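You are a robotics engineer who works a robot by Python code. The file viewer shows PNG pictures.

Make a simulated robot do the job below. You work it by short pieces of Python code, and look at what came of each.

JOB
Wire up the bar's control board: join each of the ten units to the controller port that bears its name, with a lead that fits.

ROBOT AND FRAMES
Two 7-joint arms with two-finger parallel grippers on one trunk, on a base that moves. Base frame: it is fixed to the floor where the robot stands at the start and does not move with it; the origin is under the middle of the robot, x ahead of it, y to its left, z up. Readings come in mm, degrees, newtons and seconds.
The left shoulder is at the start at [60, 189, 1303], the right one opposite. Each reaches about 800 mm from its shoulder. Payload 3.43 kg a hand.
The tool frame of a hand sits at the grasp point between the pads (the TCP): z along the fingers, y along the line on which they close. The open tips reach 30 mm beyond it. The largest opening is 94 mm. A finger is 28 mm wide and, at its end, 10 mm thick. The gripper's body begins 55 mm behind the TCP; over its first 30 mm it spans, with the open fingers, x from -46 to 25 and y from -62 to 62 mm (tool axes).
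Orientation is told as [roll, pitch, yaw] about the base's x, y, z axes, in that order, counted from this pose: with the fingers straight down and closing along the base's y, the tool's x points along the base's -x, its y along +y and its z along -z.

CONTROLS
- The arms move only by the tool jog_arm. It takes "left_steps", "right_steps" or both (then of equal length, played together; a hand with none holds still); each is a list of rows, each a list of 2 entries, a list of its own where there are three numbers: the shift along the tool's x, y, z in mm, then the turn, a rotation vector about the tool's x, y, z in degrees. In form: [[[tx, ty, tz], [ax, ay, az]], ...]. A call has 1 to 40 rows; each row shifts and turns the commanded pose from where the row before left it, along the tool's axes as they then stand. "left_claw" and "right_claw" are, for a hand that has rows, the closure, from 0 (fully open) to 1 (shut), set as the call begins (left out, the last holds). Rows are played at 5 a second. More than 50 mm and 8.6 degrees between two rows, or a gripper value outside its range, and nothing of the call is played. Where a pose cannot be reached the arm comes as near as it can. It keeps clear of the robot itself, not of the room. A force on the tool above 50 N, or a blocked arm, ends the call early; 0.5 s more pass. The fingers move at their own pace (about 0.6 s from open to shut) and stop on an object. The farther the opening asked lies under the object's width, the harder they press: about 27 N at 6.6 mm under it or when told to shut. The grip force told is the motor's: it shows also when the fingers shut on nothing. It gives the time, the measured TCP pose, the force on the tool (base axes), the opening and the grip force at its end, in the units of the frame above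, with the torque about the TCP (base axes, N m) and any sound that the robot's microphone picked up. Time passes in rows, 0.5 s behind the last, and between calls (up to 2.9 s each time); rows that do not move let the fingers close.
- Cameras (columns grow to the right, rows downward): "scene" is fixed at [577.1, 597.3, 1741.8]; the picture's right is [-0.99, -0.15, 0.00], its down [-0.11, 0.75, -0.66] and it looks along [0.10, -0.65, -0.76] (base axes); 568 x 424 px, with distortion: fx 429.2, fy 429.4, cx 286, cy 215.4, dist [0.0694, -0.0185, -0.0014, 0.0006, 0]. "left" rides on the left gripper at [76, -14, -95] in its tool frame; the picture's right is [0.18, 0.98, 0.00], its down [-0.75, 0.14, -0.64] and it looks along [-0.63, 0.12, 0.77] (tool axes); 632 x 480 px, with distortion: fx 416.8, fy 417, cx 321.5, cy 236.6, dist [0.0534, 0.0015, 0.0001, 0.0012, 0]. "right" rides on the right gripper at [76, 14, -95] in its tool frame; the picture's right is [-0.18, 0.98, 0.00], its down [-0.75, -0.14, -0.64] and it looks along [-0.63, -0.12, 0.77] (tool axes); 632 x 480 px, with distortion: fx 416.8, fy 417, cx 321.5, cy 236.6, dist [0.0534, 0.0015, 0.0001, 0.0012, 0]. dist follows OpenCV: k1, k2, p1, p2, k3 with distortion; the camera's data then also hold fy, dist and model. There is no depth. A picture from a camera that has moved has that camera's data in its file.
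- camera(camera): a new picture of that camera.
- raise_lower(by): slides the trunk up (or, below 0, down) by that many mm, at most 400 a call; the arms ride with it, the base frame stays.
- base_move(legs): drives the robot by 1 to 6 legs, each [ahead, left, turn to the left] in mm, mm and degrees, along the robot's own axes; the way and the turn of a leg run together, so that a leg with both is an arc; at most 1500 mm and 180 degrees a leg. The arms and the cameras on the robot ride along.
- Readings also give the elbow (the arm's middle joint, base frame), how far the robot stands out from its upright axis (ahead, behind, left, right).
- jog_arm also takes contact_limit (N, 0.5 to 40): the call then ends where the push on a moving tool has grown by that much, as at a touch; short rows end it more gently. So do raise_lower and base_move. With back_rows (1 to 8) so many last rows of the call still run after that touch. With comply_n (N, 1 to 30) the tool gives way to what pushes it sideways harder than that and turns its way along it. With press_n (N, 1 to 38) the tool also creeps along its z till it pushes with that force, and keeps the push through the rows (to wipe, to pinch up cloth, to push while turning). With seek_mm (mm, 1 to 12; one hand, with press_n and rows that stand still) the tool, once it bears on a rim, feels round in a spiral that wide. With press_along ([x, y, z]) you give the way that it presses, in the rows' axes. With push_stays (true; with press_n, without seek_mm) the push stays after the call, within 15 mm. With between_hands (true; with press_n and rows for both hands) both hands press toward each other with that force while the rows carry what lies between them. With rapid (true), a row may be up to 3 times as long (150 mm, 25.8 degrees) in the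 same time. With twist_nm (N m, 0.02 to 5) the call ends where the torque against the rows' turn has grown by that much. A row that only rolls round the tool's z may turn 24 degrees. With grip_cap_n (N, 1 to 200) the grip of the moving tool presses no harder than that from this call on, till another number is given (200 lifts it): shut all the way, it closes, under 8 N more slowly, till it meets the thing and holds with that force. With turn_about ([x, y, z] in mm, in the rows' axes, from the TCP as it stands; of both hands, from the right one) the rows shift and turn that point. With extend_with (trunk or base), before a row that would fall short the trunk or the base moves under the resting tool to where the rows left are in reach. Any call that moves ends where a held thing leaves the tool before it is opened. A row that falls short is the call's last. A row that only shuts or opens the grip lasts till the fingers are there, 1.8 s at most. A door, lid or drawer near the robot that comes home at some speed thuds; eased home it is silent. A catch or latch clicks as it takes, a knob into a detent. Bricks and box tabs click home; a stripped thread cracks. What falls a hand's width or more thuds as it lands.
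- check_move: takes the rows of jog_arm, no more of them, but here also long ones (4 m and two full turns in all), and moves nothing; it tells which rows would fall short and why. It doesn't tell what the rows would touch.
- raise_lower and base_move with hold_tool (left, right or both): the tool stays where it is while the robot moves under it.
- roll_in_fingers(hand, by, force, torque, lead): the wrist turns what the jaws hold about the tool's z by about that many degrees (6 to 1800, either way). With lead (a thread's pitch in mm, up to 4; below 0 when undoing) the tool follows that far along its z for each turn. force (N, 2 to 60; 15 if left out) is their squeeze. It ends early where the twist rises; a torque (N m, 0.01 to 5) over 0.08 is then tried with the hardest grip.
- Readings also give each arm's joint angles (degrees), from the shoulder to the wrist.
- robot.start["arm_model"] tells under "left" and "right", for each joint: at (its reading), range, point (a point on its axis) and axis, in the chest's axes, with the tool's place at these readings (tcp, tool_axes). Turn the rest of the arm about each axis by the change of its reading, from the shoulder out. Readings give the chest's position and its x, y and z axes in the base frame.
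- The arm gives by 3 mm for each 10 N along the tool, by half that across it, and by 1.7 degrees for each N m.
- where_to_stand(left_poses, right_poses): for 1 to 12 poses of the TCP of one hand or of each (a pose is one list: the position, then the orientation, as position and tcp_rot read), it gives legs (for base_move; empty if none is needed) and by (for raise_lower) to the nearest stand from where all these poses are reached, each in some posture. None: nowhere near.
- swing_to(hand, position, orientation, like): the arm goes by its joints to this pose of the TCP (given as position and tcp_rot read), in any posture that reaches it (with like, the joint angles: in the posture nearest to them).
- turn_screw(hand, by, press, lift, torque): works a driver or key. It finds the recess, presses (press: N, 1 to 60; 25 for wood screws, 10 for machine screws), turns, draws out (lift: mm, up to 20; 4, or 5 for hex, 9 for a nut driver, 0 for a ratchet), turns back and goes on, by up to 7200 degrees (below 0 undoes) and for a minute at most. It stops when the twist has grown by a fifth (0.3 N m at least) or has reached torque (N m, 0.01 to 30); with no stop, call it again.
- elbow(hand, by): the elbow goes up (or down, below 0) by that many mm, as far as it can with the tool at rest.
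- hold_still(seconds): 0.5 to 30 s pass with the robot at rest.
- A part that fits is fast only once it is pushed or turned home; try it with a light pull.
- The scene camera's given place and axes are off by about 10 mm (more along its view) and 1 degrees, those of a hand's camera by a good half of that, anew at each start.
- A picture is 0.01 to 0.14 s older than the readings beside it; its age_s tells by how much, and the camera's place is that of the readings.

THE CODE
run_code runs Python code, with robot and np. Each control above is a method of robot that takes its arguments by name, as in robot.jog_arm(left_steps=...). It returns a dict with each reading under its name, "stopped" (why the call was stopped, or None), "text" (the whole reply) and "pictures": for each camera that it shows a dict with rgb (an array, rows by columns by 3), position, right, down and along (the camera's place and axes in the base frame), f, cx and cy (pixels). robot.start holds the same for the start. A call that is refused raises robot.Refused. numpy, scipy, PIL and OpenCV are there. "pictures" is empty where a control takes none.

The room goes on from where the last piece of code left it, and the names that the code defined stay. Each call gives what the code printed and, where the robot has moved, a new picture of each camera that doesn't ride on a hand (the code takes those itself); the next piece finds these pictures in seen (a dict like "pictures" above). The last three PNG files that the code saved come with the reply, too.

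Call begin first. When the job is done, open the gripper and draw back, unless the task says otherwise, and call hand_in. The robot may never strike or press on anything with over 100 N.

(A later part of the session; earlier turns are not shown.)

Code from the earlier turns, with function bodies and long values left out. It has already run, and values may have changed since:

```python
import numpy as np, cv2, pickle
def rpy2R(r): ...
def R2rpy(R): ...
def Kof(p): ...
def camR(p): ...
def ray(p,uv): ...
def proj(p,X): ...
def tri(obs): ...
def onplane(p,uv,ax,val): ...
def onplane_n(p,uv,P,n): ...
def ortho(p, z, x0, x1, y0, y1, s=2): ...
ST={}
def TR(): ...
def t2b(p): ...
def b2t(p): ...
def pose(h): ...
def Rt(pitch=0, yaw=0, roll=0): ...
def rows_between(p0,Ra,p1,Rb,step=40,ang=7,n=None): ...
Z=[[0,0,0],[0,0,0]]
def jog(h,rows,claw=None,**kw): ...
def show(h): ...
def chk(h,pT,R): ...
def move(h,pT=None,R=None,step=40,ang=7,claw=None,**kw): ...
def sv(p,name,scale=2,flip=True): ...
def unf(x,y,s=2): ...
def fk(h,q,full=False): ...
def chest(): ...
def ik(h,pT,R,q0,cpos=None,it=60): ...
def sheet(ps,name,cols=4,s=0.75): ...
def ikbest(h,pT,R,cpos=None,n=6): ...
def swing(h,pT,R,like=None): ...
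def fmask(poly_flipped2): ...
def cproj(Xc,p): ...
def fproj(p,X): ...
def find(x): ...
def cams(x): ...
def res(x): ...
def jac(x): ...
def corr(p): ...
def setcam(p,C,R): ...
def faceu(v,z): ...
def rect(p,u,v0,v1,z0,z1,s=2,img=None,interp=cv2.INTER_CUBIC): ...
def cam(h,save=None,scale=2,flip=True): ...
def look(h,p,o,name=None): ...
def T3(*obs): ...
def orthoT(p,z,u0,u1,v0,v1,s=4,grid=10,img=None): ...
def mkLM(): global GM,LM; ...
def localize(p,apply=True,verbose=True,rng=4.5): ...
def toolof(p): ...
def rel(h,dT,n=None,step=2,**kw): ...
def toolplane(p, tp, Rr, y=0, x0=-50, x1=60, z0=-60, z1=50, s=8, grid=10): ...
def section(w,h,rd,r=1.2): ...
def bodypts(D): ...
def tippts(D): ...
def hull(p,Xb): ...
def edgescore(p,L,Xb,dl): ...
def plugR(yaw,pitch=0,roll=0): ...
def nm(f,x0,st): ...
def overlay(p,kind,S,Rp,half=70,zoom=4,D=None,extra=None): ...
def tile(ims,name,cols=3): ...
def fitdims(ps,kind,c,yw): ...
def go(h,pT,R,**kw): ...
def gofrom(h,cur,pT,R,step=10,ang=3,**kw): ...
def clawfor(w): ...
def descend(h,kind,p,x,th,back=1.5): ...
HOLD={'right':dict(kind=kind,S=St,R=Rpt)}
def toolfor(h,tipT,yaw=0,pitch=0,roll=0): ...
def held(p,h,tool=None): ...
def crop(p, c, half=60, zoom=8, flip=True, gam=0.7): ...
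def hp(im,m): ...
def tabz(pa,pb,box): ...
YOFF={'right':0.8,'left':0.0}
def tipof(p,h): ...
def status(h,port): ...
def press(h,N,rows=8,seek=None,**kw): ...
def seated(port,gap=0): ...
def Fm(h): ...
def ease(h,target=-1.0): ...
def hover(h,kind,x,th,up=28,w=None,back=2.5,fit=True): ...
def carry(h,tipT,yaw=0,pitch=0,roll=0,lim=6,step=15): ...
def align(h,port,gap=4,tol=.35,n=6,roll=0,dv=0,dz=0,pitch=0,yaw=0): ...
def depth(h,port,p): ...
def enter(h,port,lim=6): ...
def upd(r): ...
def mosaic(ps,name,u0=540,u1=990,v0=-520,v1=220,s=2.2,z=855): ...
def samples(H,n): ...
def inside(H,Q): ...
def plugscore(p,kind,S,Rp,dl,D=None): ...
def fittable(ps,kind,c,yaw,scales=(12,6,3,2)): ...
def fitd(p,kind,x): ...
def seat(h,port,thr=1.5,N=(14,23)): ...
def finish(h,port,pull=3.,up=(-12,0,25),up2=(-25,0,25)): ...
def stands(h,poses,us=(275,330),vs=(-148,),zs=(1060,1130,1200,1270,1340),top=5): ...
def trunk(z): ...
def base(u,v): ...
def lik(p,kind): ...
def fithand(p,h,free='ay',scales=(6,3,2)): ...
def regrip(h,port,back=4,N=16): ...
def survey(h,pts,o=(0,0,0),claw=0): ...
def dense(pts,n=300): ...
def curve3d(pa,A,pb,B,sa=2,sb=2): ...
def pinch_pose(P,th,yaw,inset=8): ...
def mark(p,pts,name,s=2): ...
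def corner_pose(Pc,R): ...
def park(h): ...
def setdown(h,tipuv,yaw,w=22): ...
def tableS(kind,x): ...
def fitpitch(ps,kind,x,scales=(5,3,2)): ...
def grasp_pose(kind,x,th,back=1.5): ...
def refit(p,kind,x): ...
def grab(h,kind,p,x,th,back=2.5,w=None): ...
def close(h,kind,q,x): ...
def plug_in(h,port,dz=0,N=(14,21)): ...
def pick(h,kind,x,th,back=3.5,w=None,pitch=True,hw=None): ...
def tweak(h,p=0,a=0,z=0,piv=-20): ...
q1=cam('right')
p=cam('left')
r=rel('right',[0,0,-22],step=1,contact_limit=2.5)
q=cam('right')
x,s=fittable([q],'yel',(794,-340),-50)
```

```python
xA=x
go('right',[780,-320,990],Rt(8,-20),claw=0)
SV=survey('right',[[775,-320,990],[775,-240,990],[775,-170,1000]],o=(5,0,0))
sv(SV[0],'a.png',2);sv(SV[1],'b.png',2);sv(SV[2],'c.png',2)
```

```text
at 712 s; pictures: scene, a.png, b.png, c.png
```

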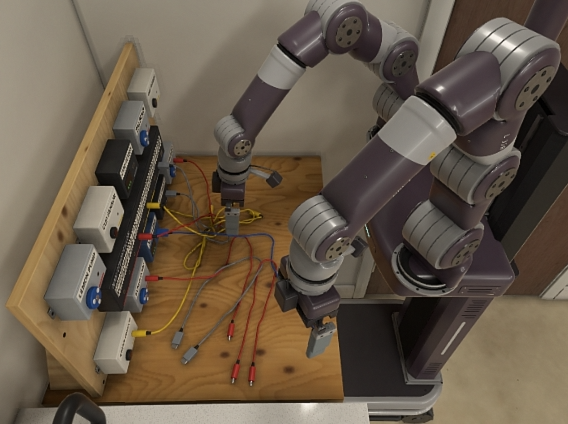

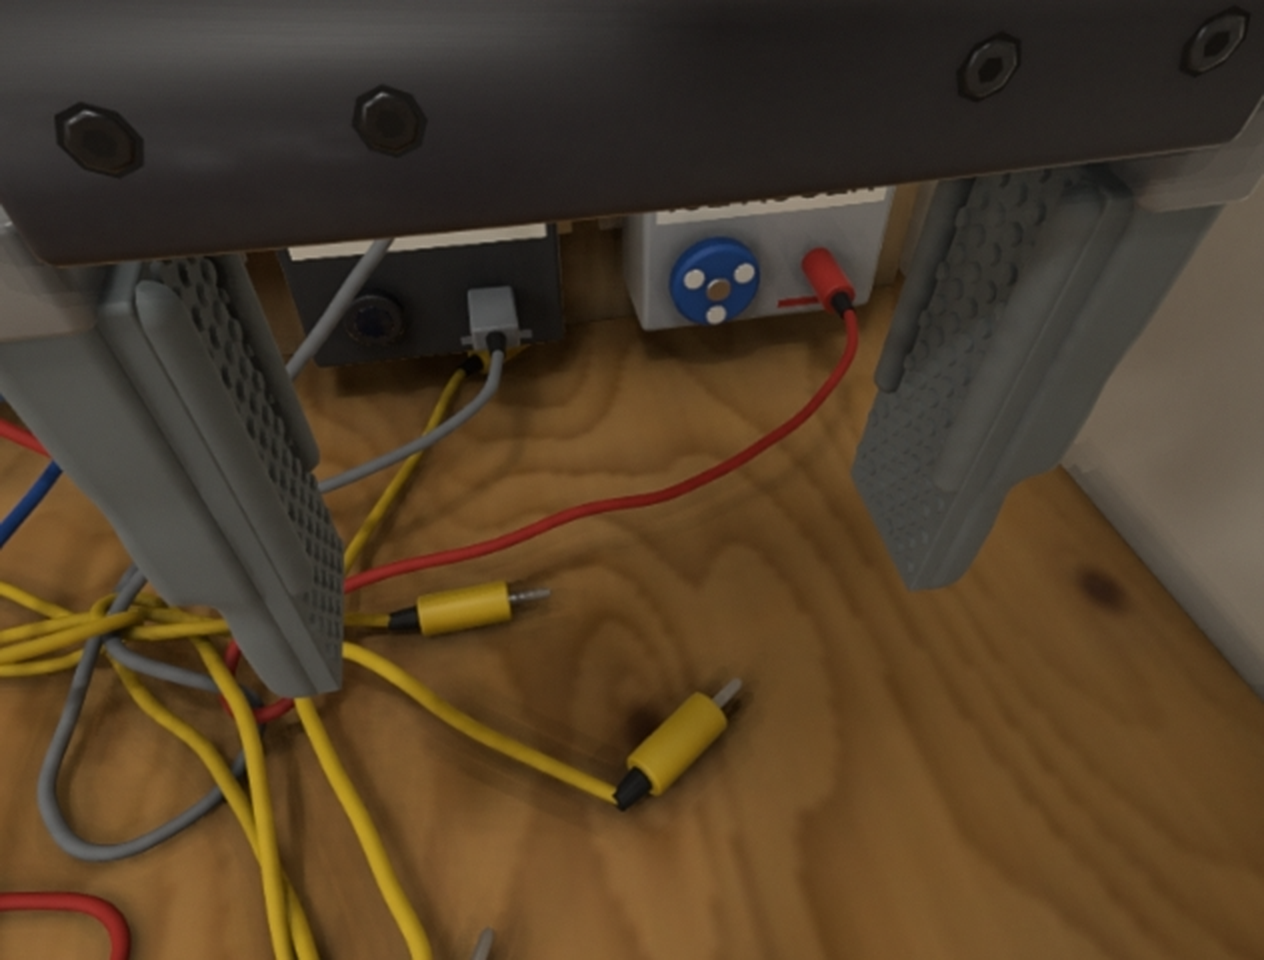

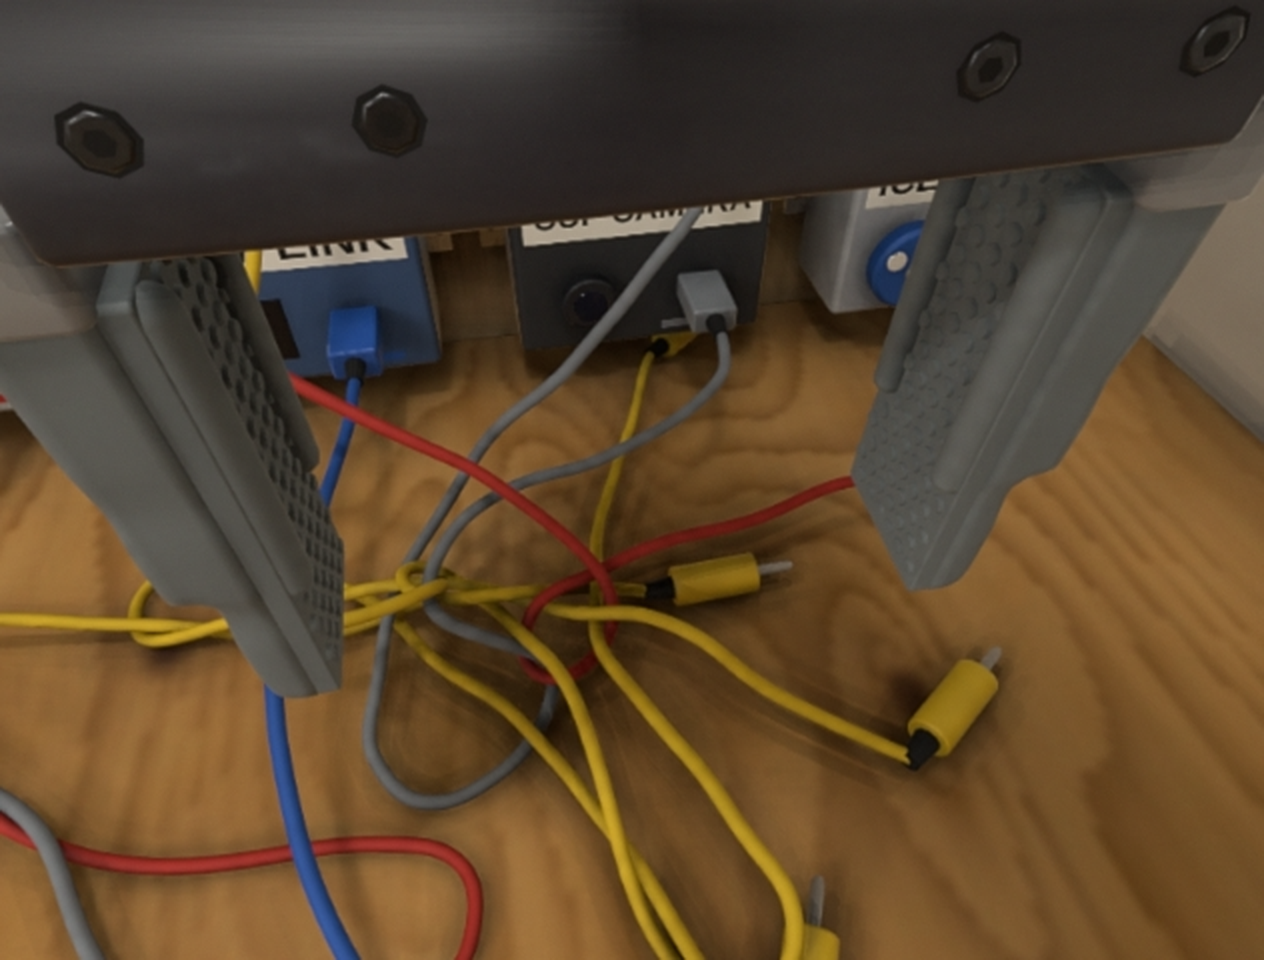

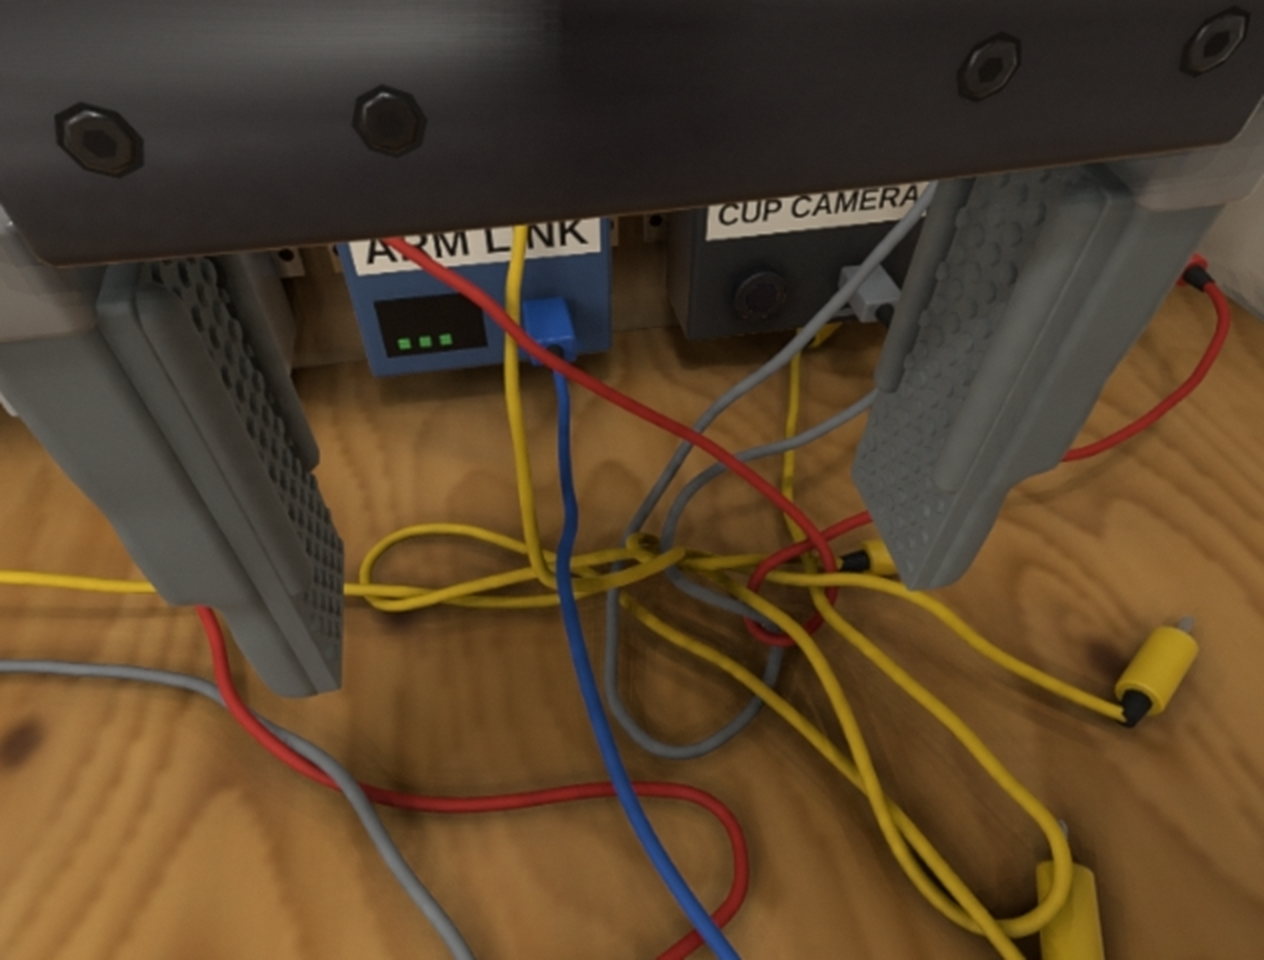

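```python
crop(SV[2],(265,290),half=95,zoom=7).save('a.png')
crop(SV[1],(255,305),half=85,zoom=7).save('b.png')
tile([crop(SV[2],(380,295),half=65,zoom=5),crop(SV[0],(65,320),half=65,zoom=5),crop(p,(280,305),half=65,zoom=5),crop(p,(385,295),half=65,zoom=5)],'c.png',cols=2)
```

```text
at 712 s; pictures: a.png, b.png, c.png
```

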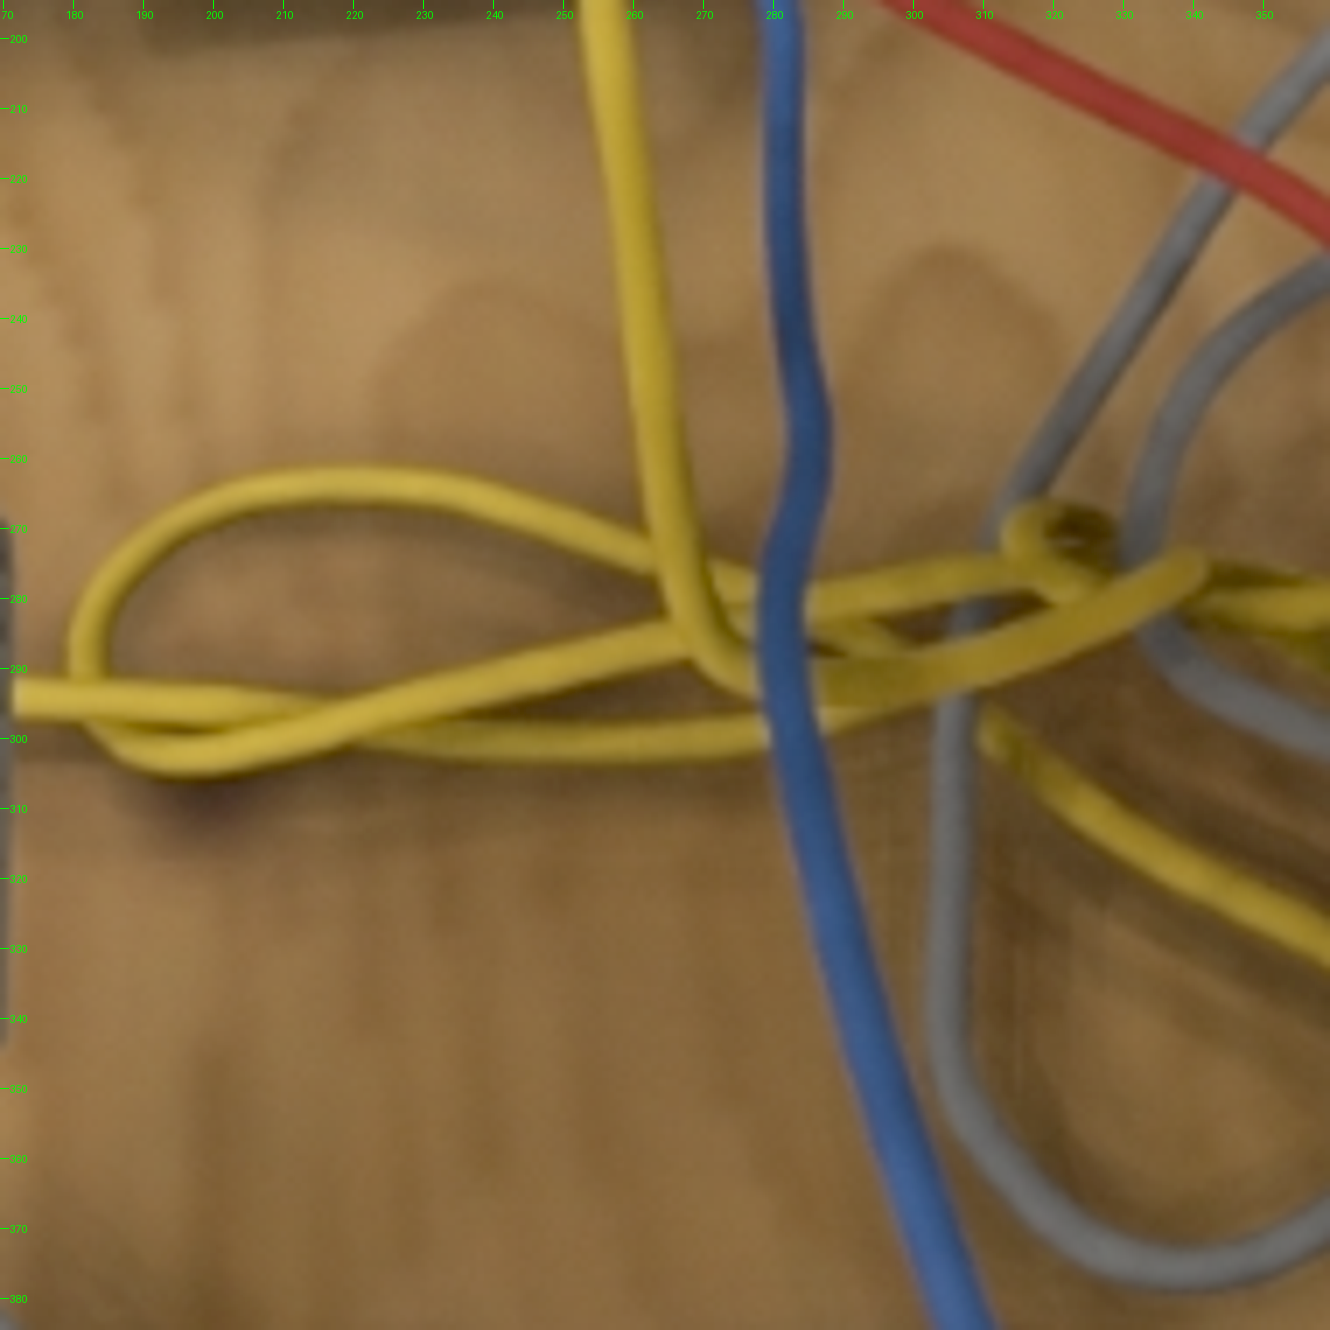

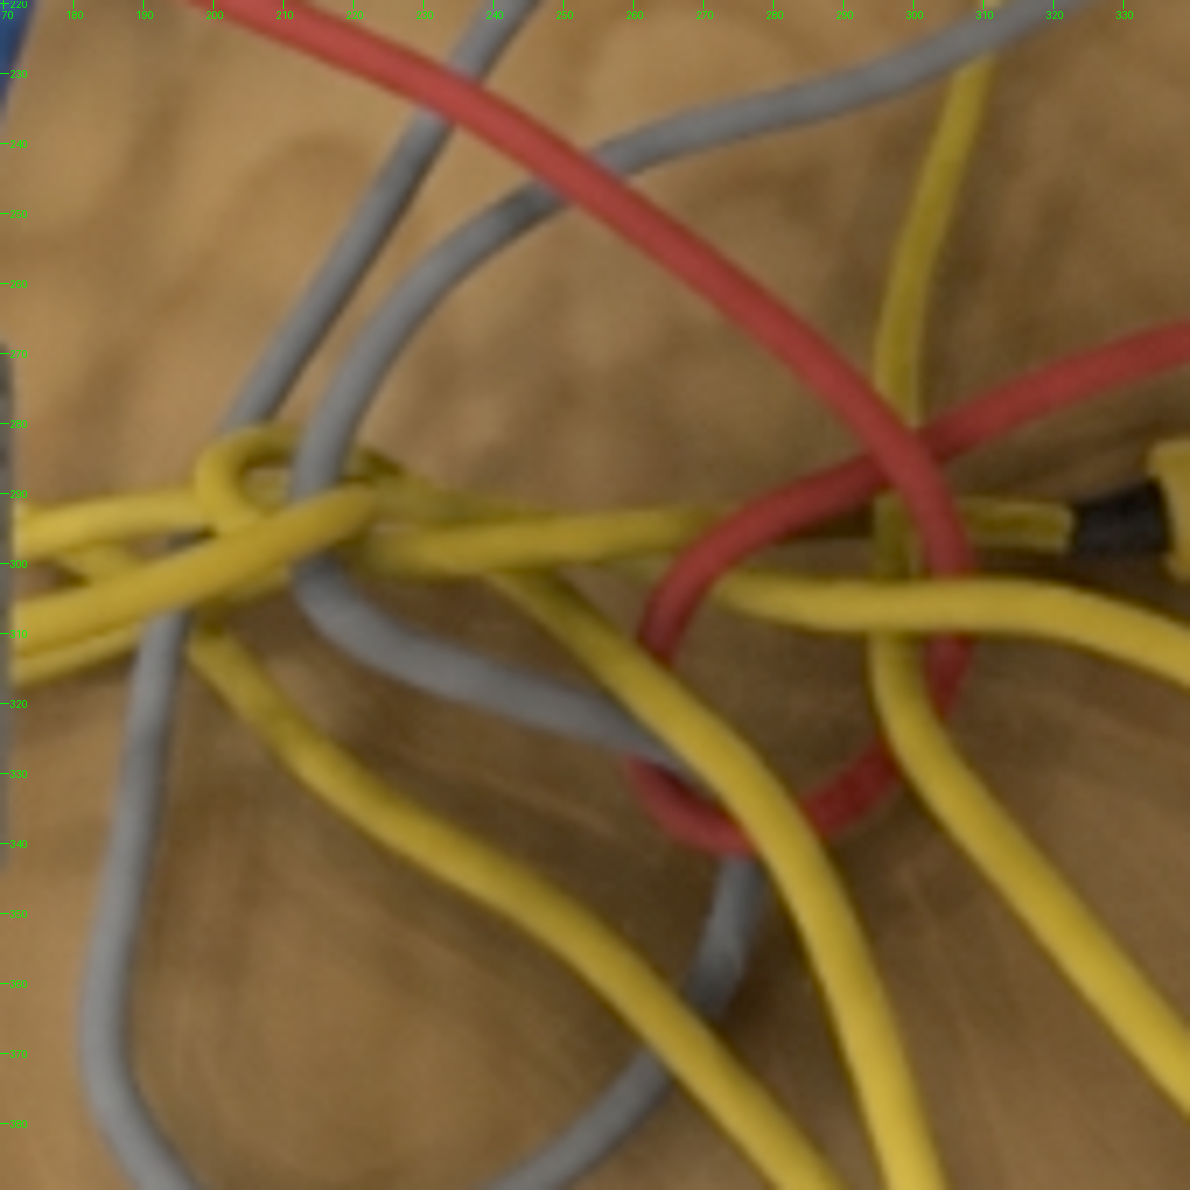

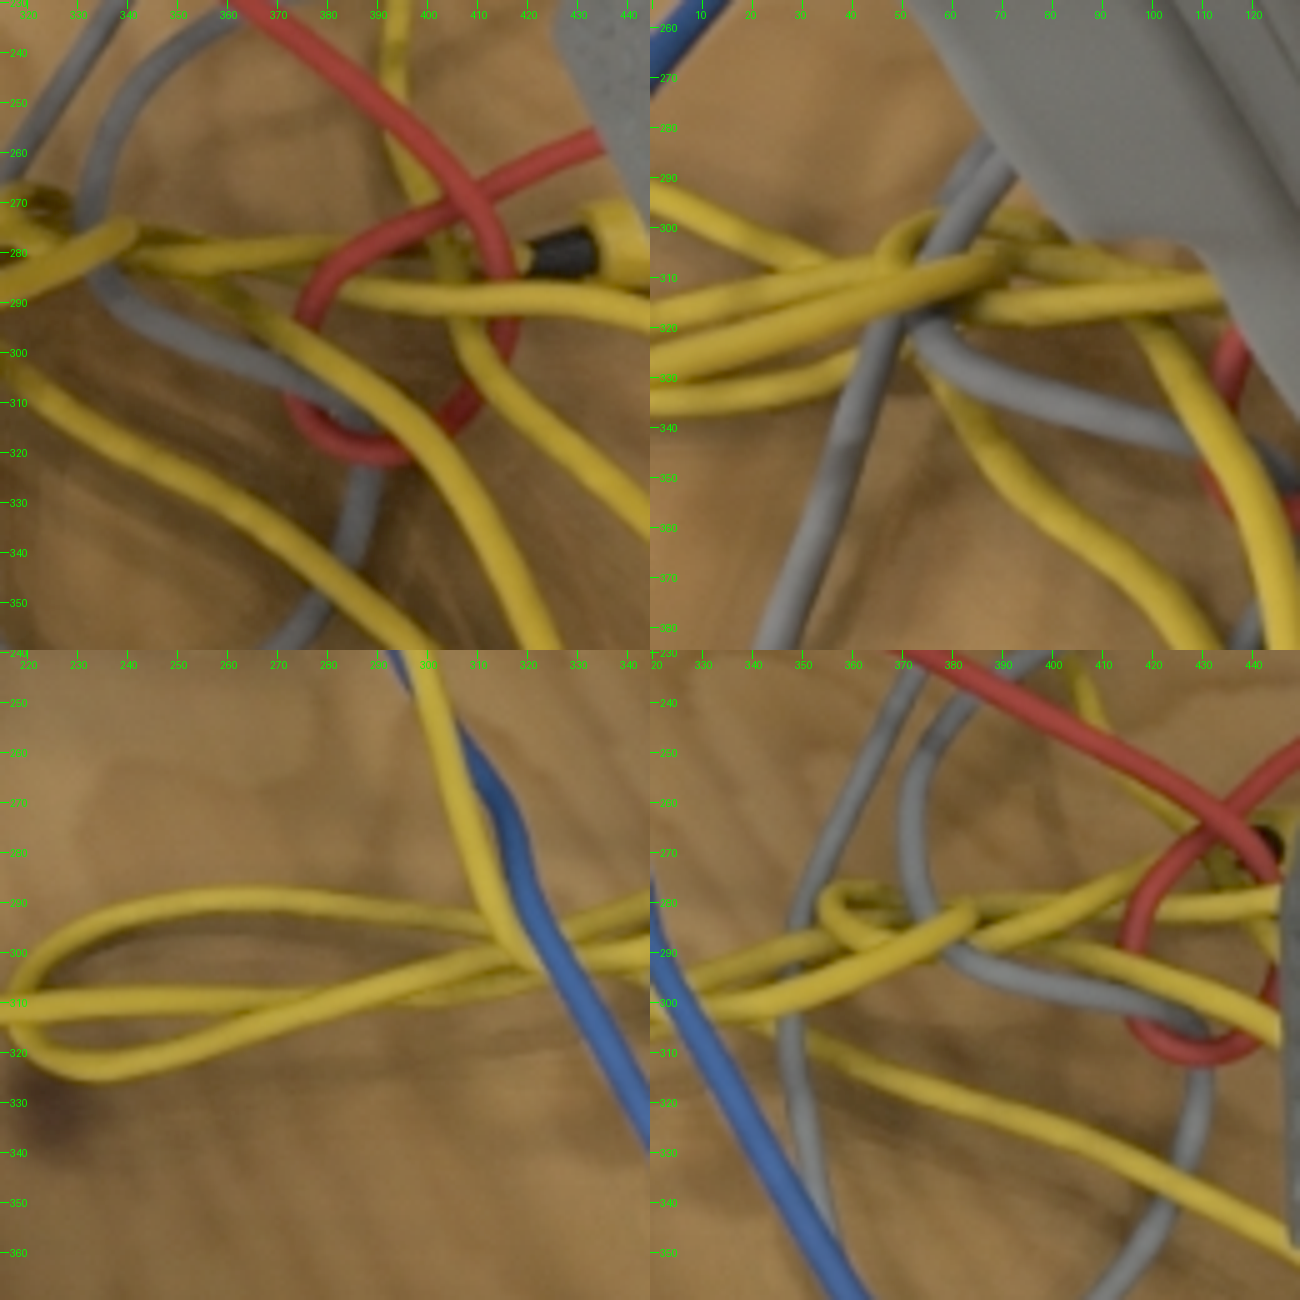

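```python
A,B,C=SV
print('YR leg');curve3d(B,[(640,380),(610,490),(596,560),(597,640),(630,690),(680,750),(730,820),(775,875),(795,930)],C,[(797,345),(793,420),(790,490),(805,545),(820,600),(870,650),(940,710),(1000,780),(1045,830),(1063,875),(1050,910)])
print('ret');curve3d(B,[(500,615),(560,670),(590,740),(610,820),(635,900)],C,[(720,580),(790,625),(830,690),(860,760),(890,830),(930,890),(980,925)])
print('Y3b leg');curve3d(B,[(420,655),(500,705),(570,780),(640,870),(680,940)],C,[(625,600),(680,645),(750,685),(830,755),(900,820),(960,890),(1015,955)])
print('Y3a boot',T3((A,(620,805)),(B,(913,763)),(C,(1128,722))),'tip',T3((A,(738,682)),(B,(997,650)),(C,(1188,618))))
print('YL tip',T3((A,(548,594)),(B,(791,566))),'boot',T3((A,(390,622)),(B,(645,593)),(C,(843,563))))
print('Y3b tip',T3((A,(488,932)),(B,(818,879)),(C,(1063,823))))
print('hook',T3((A,(140,613)),(B,(445,585)),(C,(682,553))))
print('red crossing',T3((B,(553,679)),(C,(785,640)),(A,(265,716))))
```

```text
YR leg
(640, 380) [([957.0, -279.0, 861.0], np.float64(-0.2))]
(610, 490) [([902.0, -256.0, 857.0], np.float64(-0.5))]
(596, 560) [([860.0, -244.0, 870.0], np.float64(-0.2))]
(597, 640) [([829.0, -239.0, 872.0], np.float64(-0.4))]
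(630, 690) [([810.0, -245.0, 874.0], np.float64(-0.3))]
(680, 750) [([789.0, -254.0, 877.0], np.float64(-0.1))]
(730, 820) [([772.0, -263.0, 871.0], np.float64(-0.5))]
(775, 875) [([759.0, -271.0, 865.0], np.float64(-0.3))]
(795, 930) [([747.0, -271.0, 866.0], np.float64(-0.3))]
ret
(500, 615) [([846.0, -212.0, 868.0], np.float64(-0.1))]
(560, 670) [([821.0, -227.0, 872.0], np.float64(-0.3))]
(590, 740) [([801.0, -233.0, 867.0], np.float64(-0.0))]
(610, 820) [([781.0, -234.0, 863.0], np.float64(-0.1))]
(635, 900) [([763.0, -237.0, 855.0], np.float64(-0.0))]
Y3b leg
(420, 655) [([846.0, -186.0, 855.0], np.float64(-0.1))]
(500, 705) [([831.0, -208.0, 843.0], np.float64(-0.4))]
(570, 780) [([799.0, -226.0, 851.0], np.float64(-0.4))]
(640, 870) [([771.0, -240.0, 854.0], np.float64(-0.1))]
(680, 940) [([752.0, -246.0, 857.0], np.float64(-0.1))]
Y3a boot (array([ 783.2 , -319.76,  853.79]), np.float64(1.5)) tip (array([ 813.24, -361.49,  853.16]), np.float64(0.7))
YL tip (array([ 855.03, -309.55,  856.31]), np.float64(0.3)) boot (array([ 853.84, -259.3 ,  856.46]), np.float64(0.2))
Y3b tip (array([ 758.75, -282.96,  855.64]), np.float64(1.3))
hook (array([ 847.62, -198.68,  884.77]), np.float64(1.8))
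red crossing (array([ 823.94, -226.38,  862.53]), np.float64(2.0))
at 712 s; pictures: none, as the robot has not moved
```

```python
P=np.array([790,-254,876.]);g,R=pinch_pose(P,8,24,inset=6);g=g+b2t(R@[0,-YOFF['right'],0])
go('right',g+[-3,0,60],R,claw=clawfor(14));go('right',g+[0,0,18],R,step=10);jog('right',[Z]);p=cam('right');mark(p,[P,[810,-245,874],[772,-263,871]],'a.png',1.5)
r=jog('right',rows_between(*toolof(p),t2b(g),R,3,2)+[Z],contact_limit=2.5);q=cam('right');sv(q,'h.png',1.5);print(b2t(toolof(q)[0]),g)
```

```text
[ 787.66 -256.22  899.41] [ 787.27 -256.09  899.77]
at 717 s; pictures: scene, a.png, h.png
```

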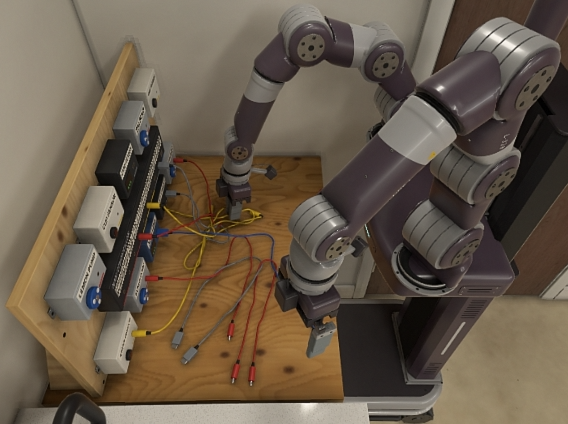

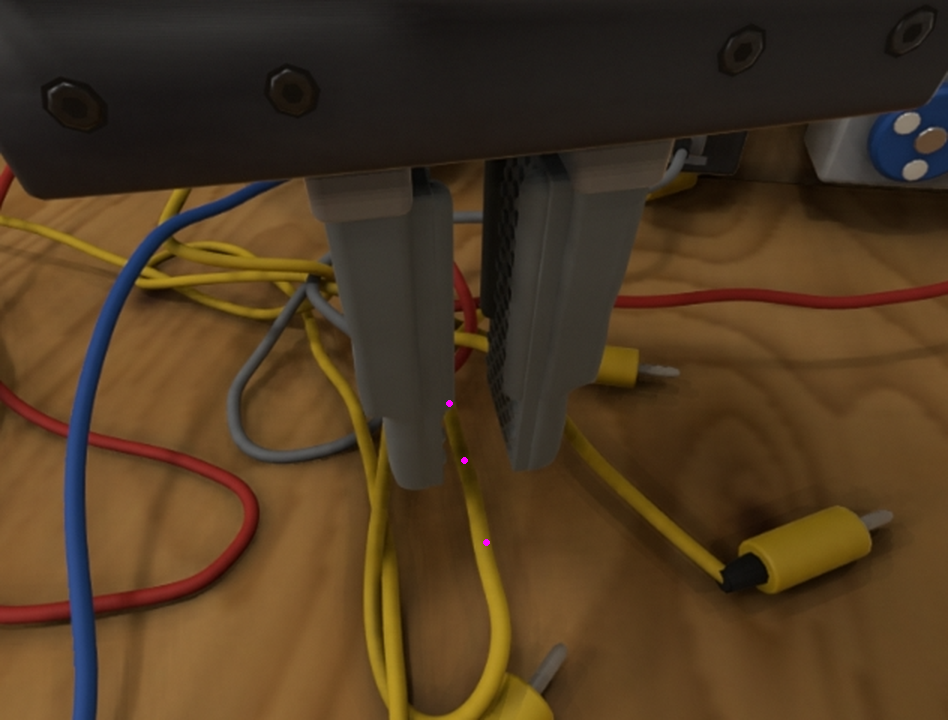

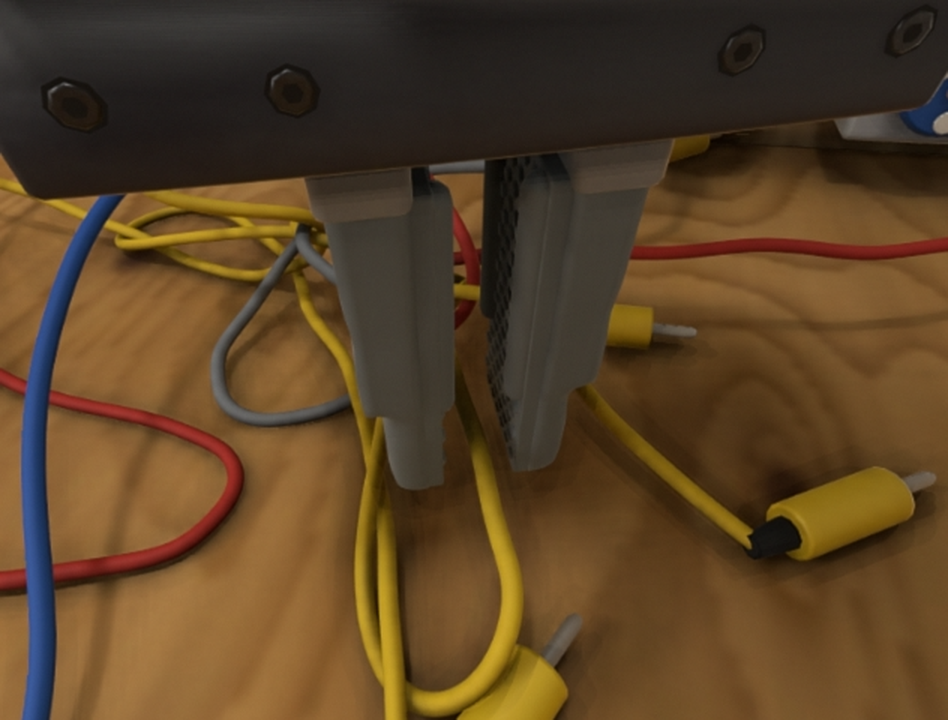

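```python
jog('right',[Z]*4,claw=1);print('w',ST['right_width'])
r=rel('right',[-65,-22,22],step=6,contact_limit=3);print(r['stopped'],Fm('right'),ST['right_width'])
q=cam('right');sv(q,'a.png',1.5)
go('left',[740,-40,1060],Rt(10,-35));go('left',[810,-140,1030],Rt(5,-35));jog('left',[Z]);p=cam('left');sv(p,'h.png',2)
```

```text
w 2.9
None [ 1.02  0.37 -0.02] 2.9
at 727 s; pictures: scene, a.png, h.png
```

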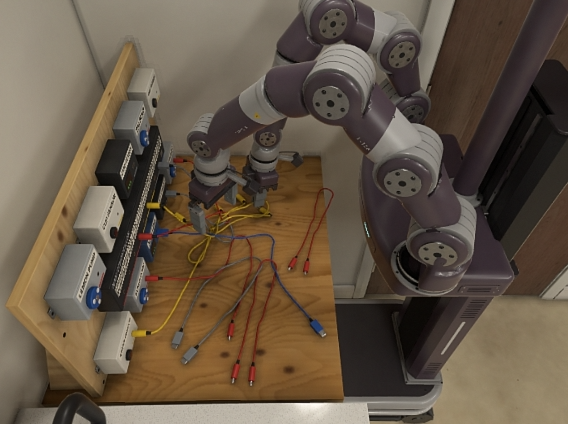

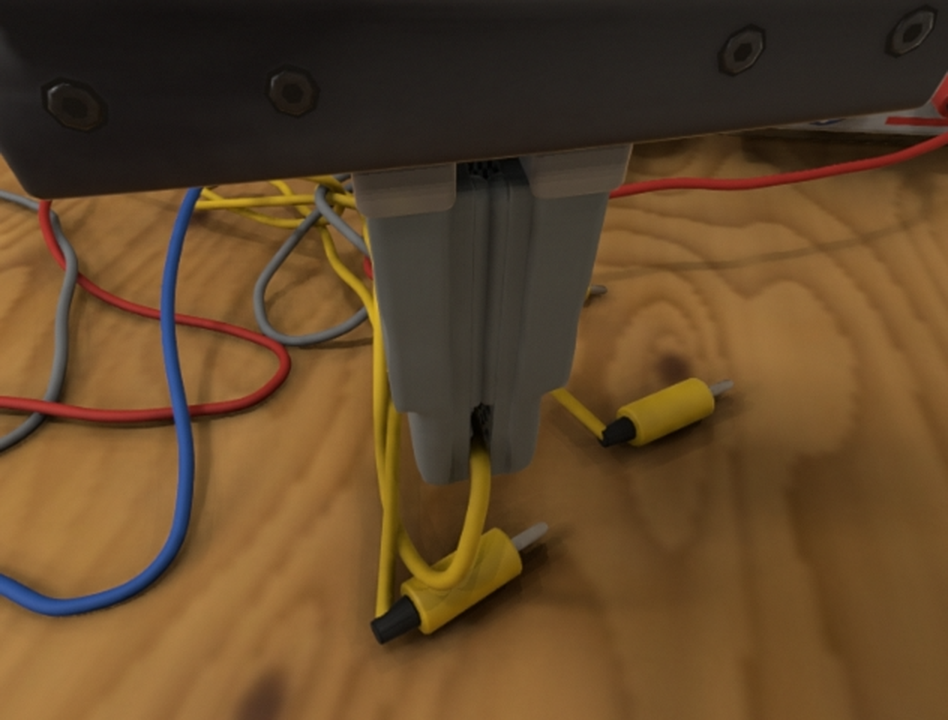

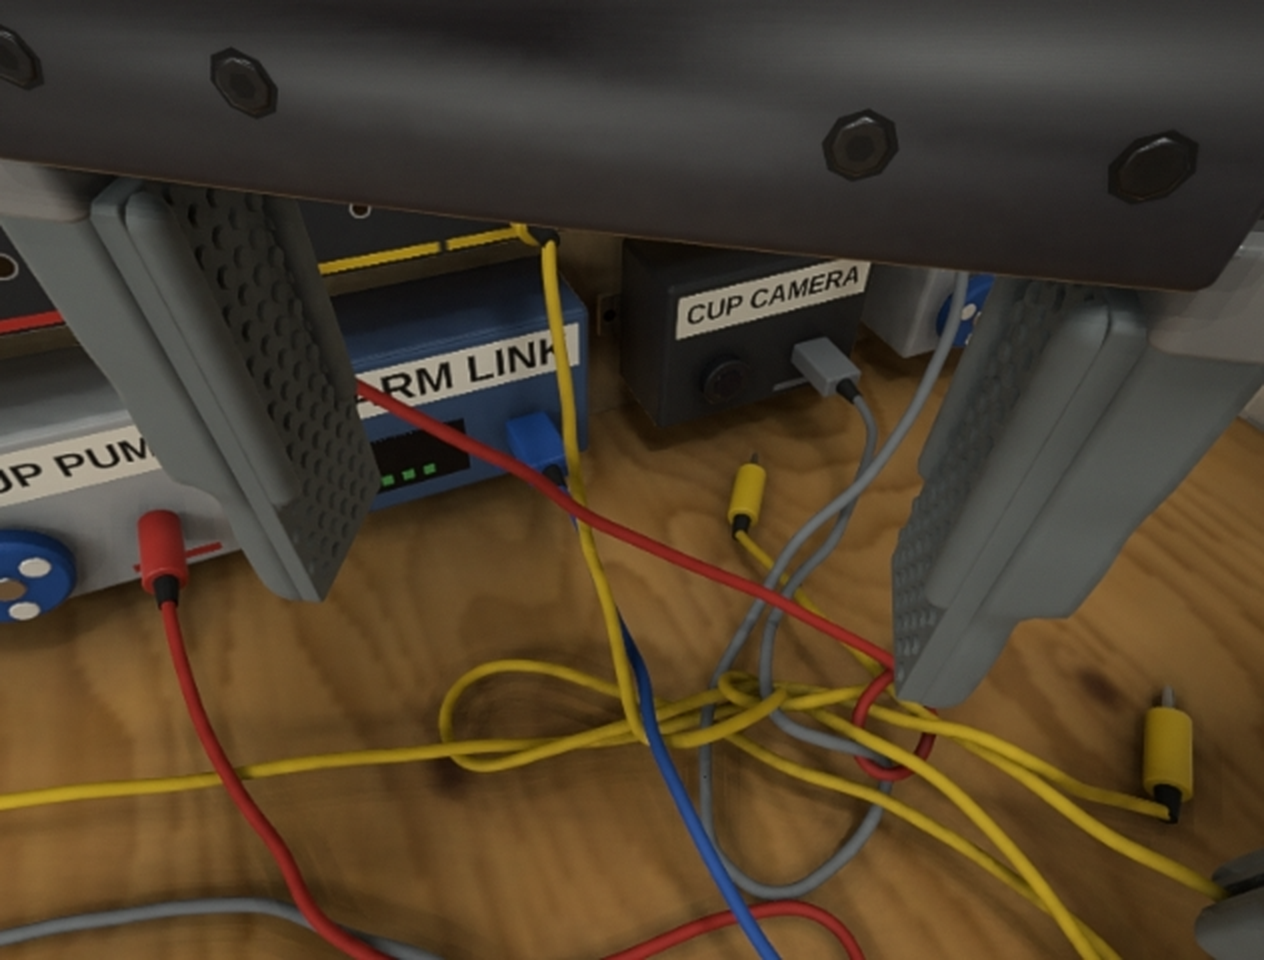

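```python
go('left',[825,-175,1030],Rt(0,-50));jog('left',[Z])
ps=[]
for d in([-35,-8,0],[-30,-6,0]):
    r=rel('right',d,step=5,contact_limit=2.5);print(r['stopped'],Fm('right'),ST['right_width']);ps.append(cam('left'))
    if r['stopped']: break
sv(ps[0],'a.png',1.5);sv(ps[-1],'h.png',2);sv(cam('right'),'b.png',1.5)
```

```text
None [ 0.82  0.23 -0.23] 2.9
None [ 2.7   0.85 -0.29] 2.9
at 735 s; pictures: scene, a.png, h.png, b.png
```

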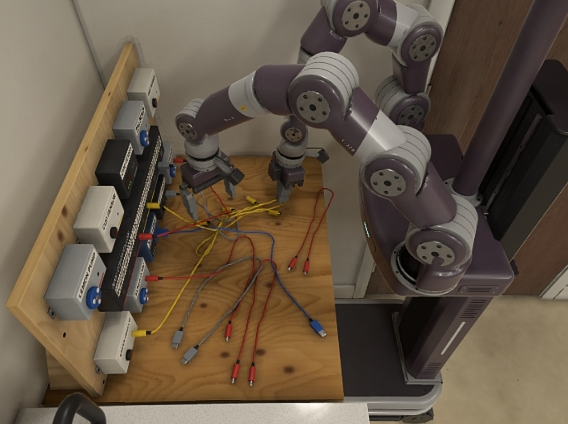

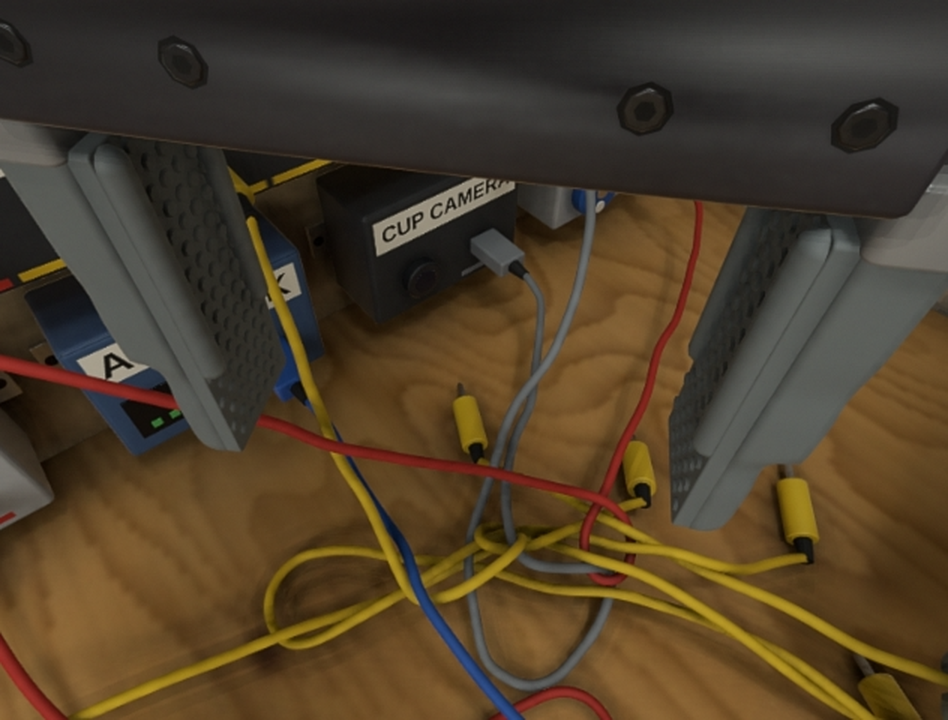

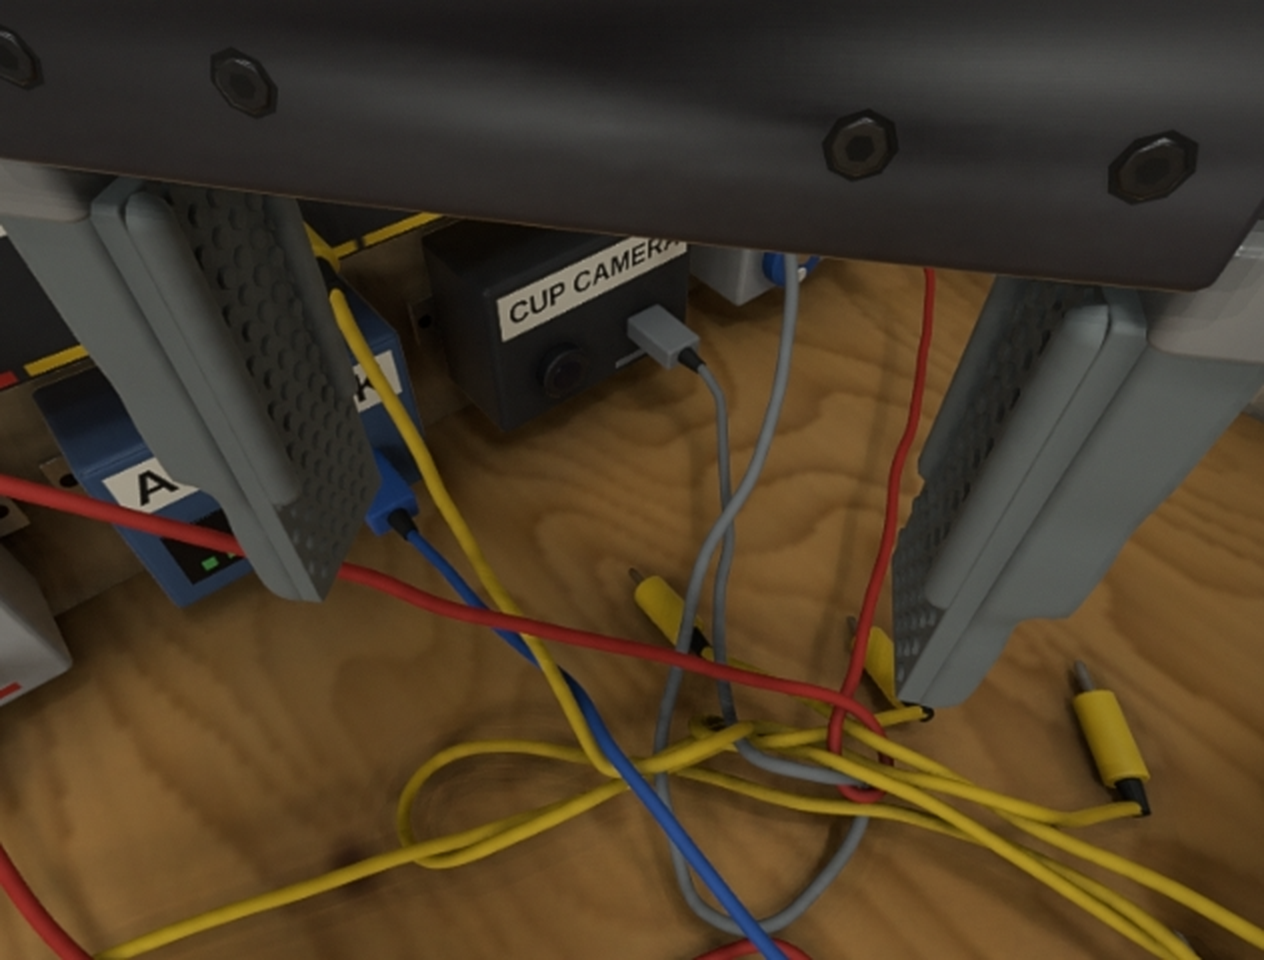

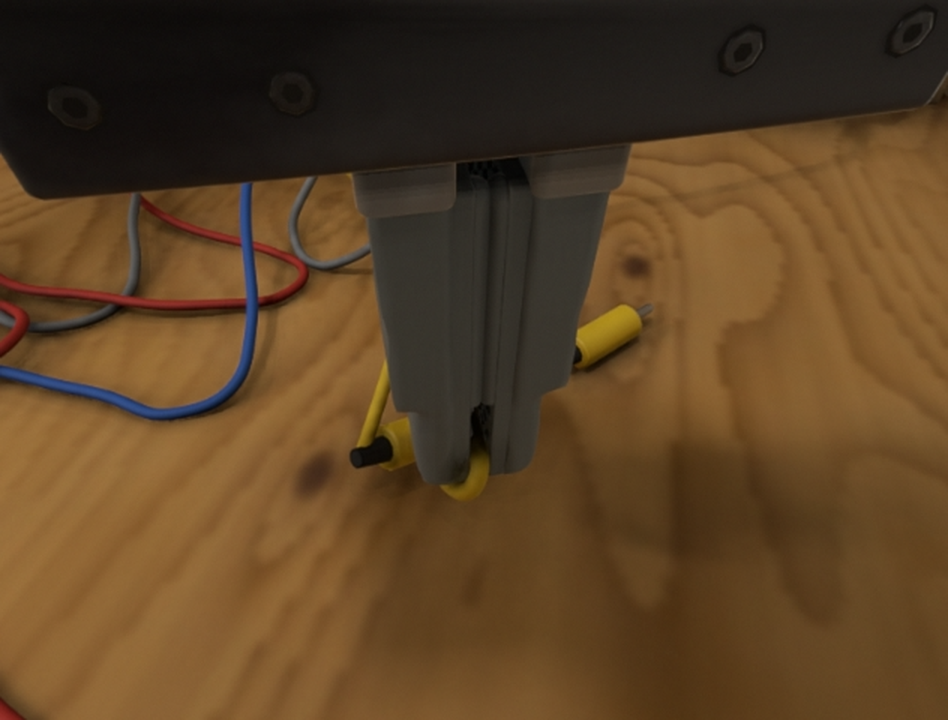

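```python
rel('right',[22,-10,-18],step=5,contact_limit=3);print(Fm('right'));show('right')
jog('right',[Z]*3,claw=clawfor(12));rel('right',[0,0,45],step=6)
p=cam('left');sv(p,'a.png',2)
go('left',[740,-40,1060],Rt(10,-35));park('left')
SV=survey('right',[[740,-310,985],[760,-230,985]],o=(3,0,0))
sv(SV[0],'b.png',2);sv(SV[1],'c.png',2)
```

```text
[ 0.21  0.42 -0.08]
right T [ 678.34 -302.44  904.1 ] rpyT [-0.  -8.2 23.9] F [ 0.24  0.27 -0.5 ] w 2.9 g 26.9 j [-8.9, 7.8, 49.7, 109.6, 22.2, 5.4, -37.3] t 737.3
at 749 s; pictures: scene, a.png, b.png, c.png
```

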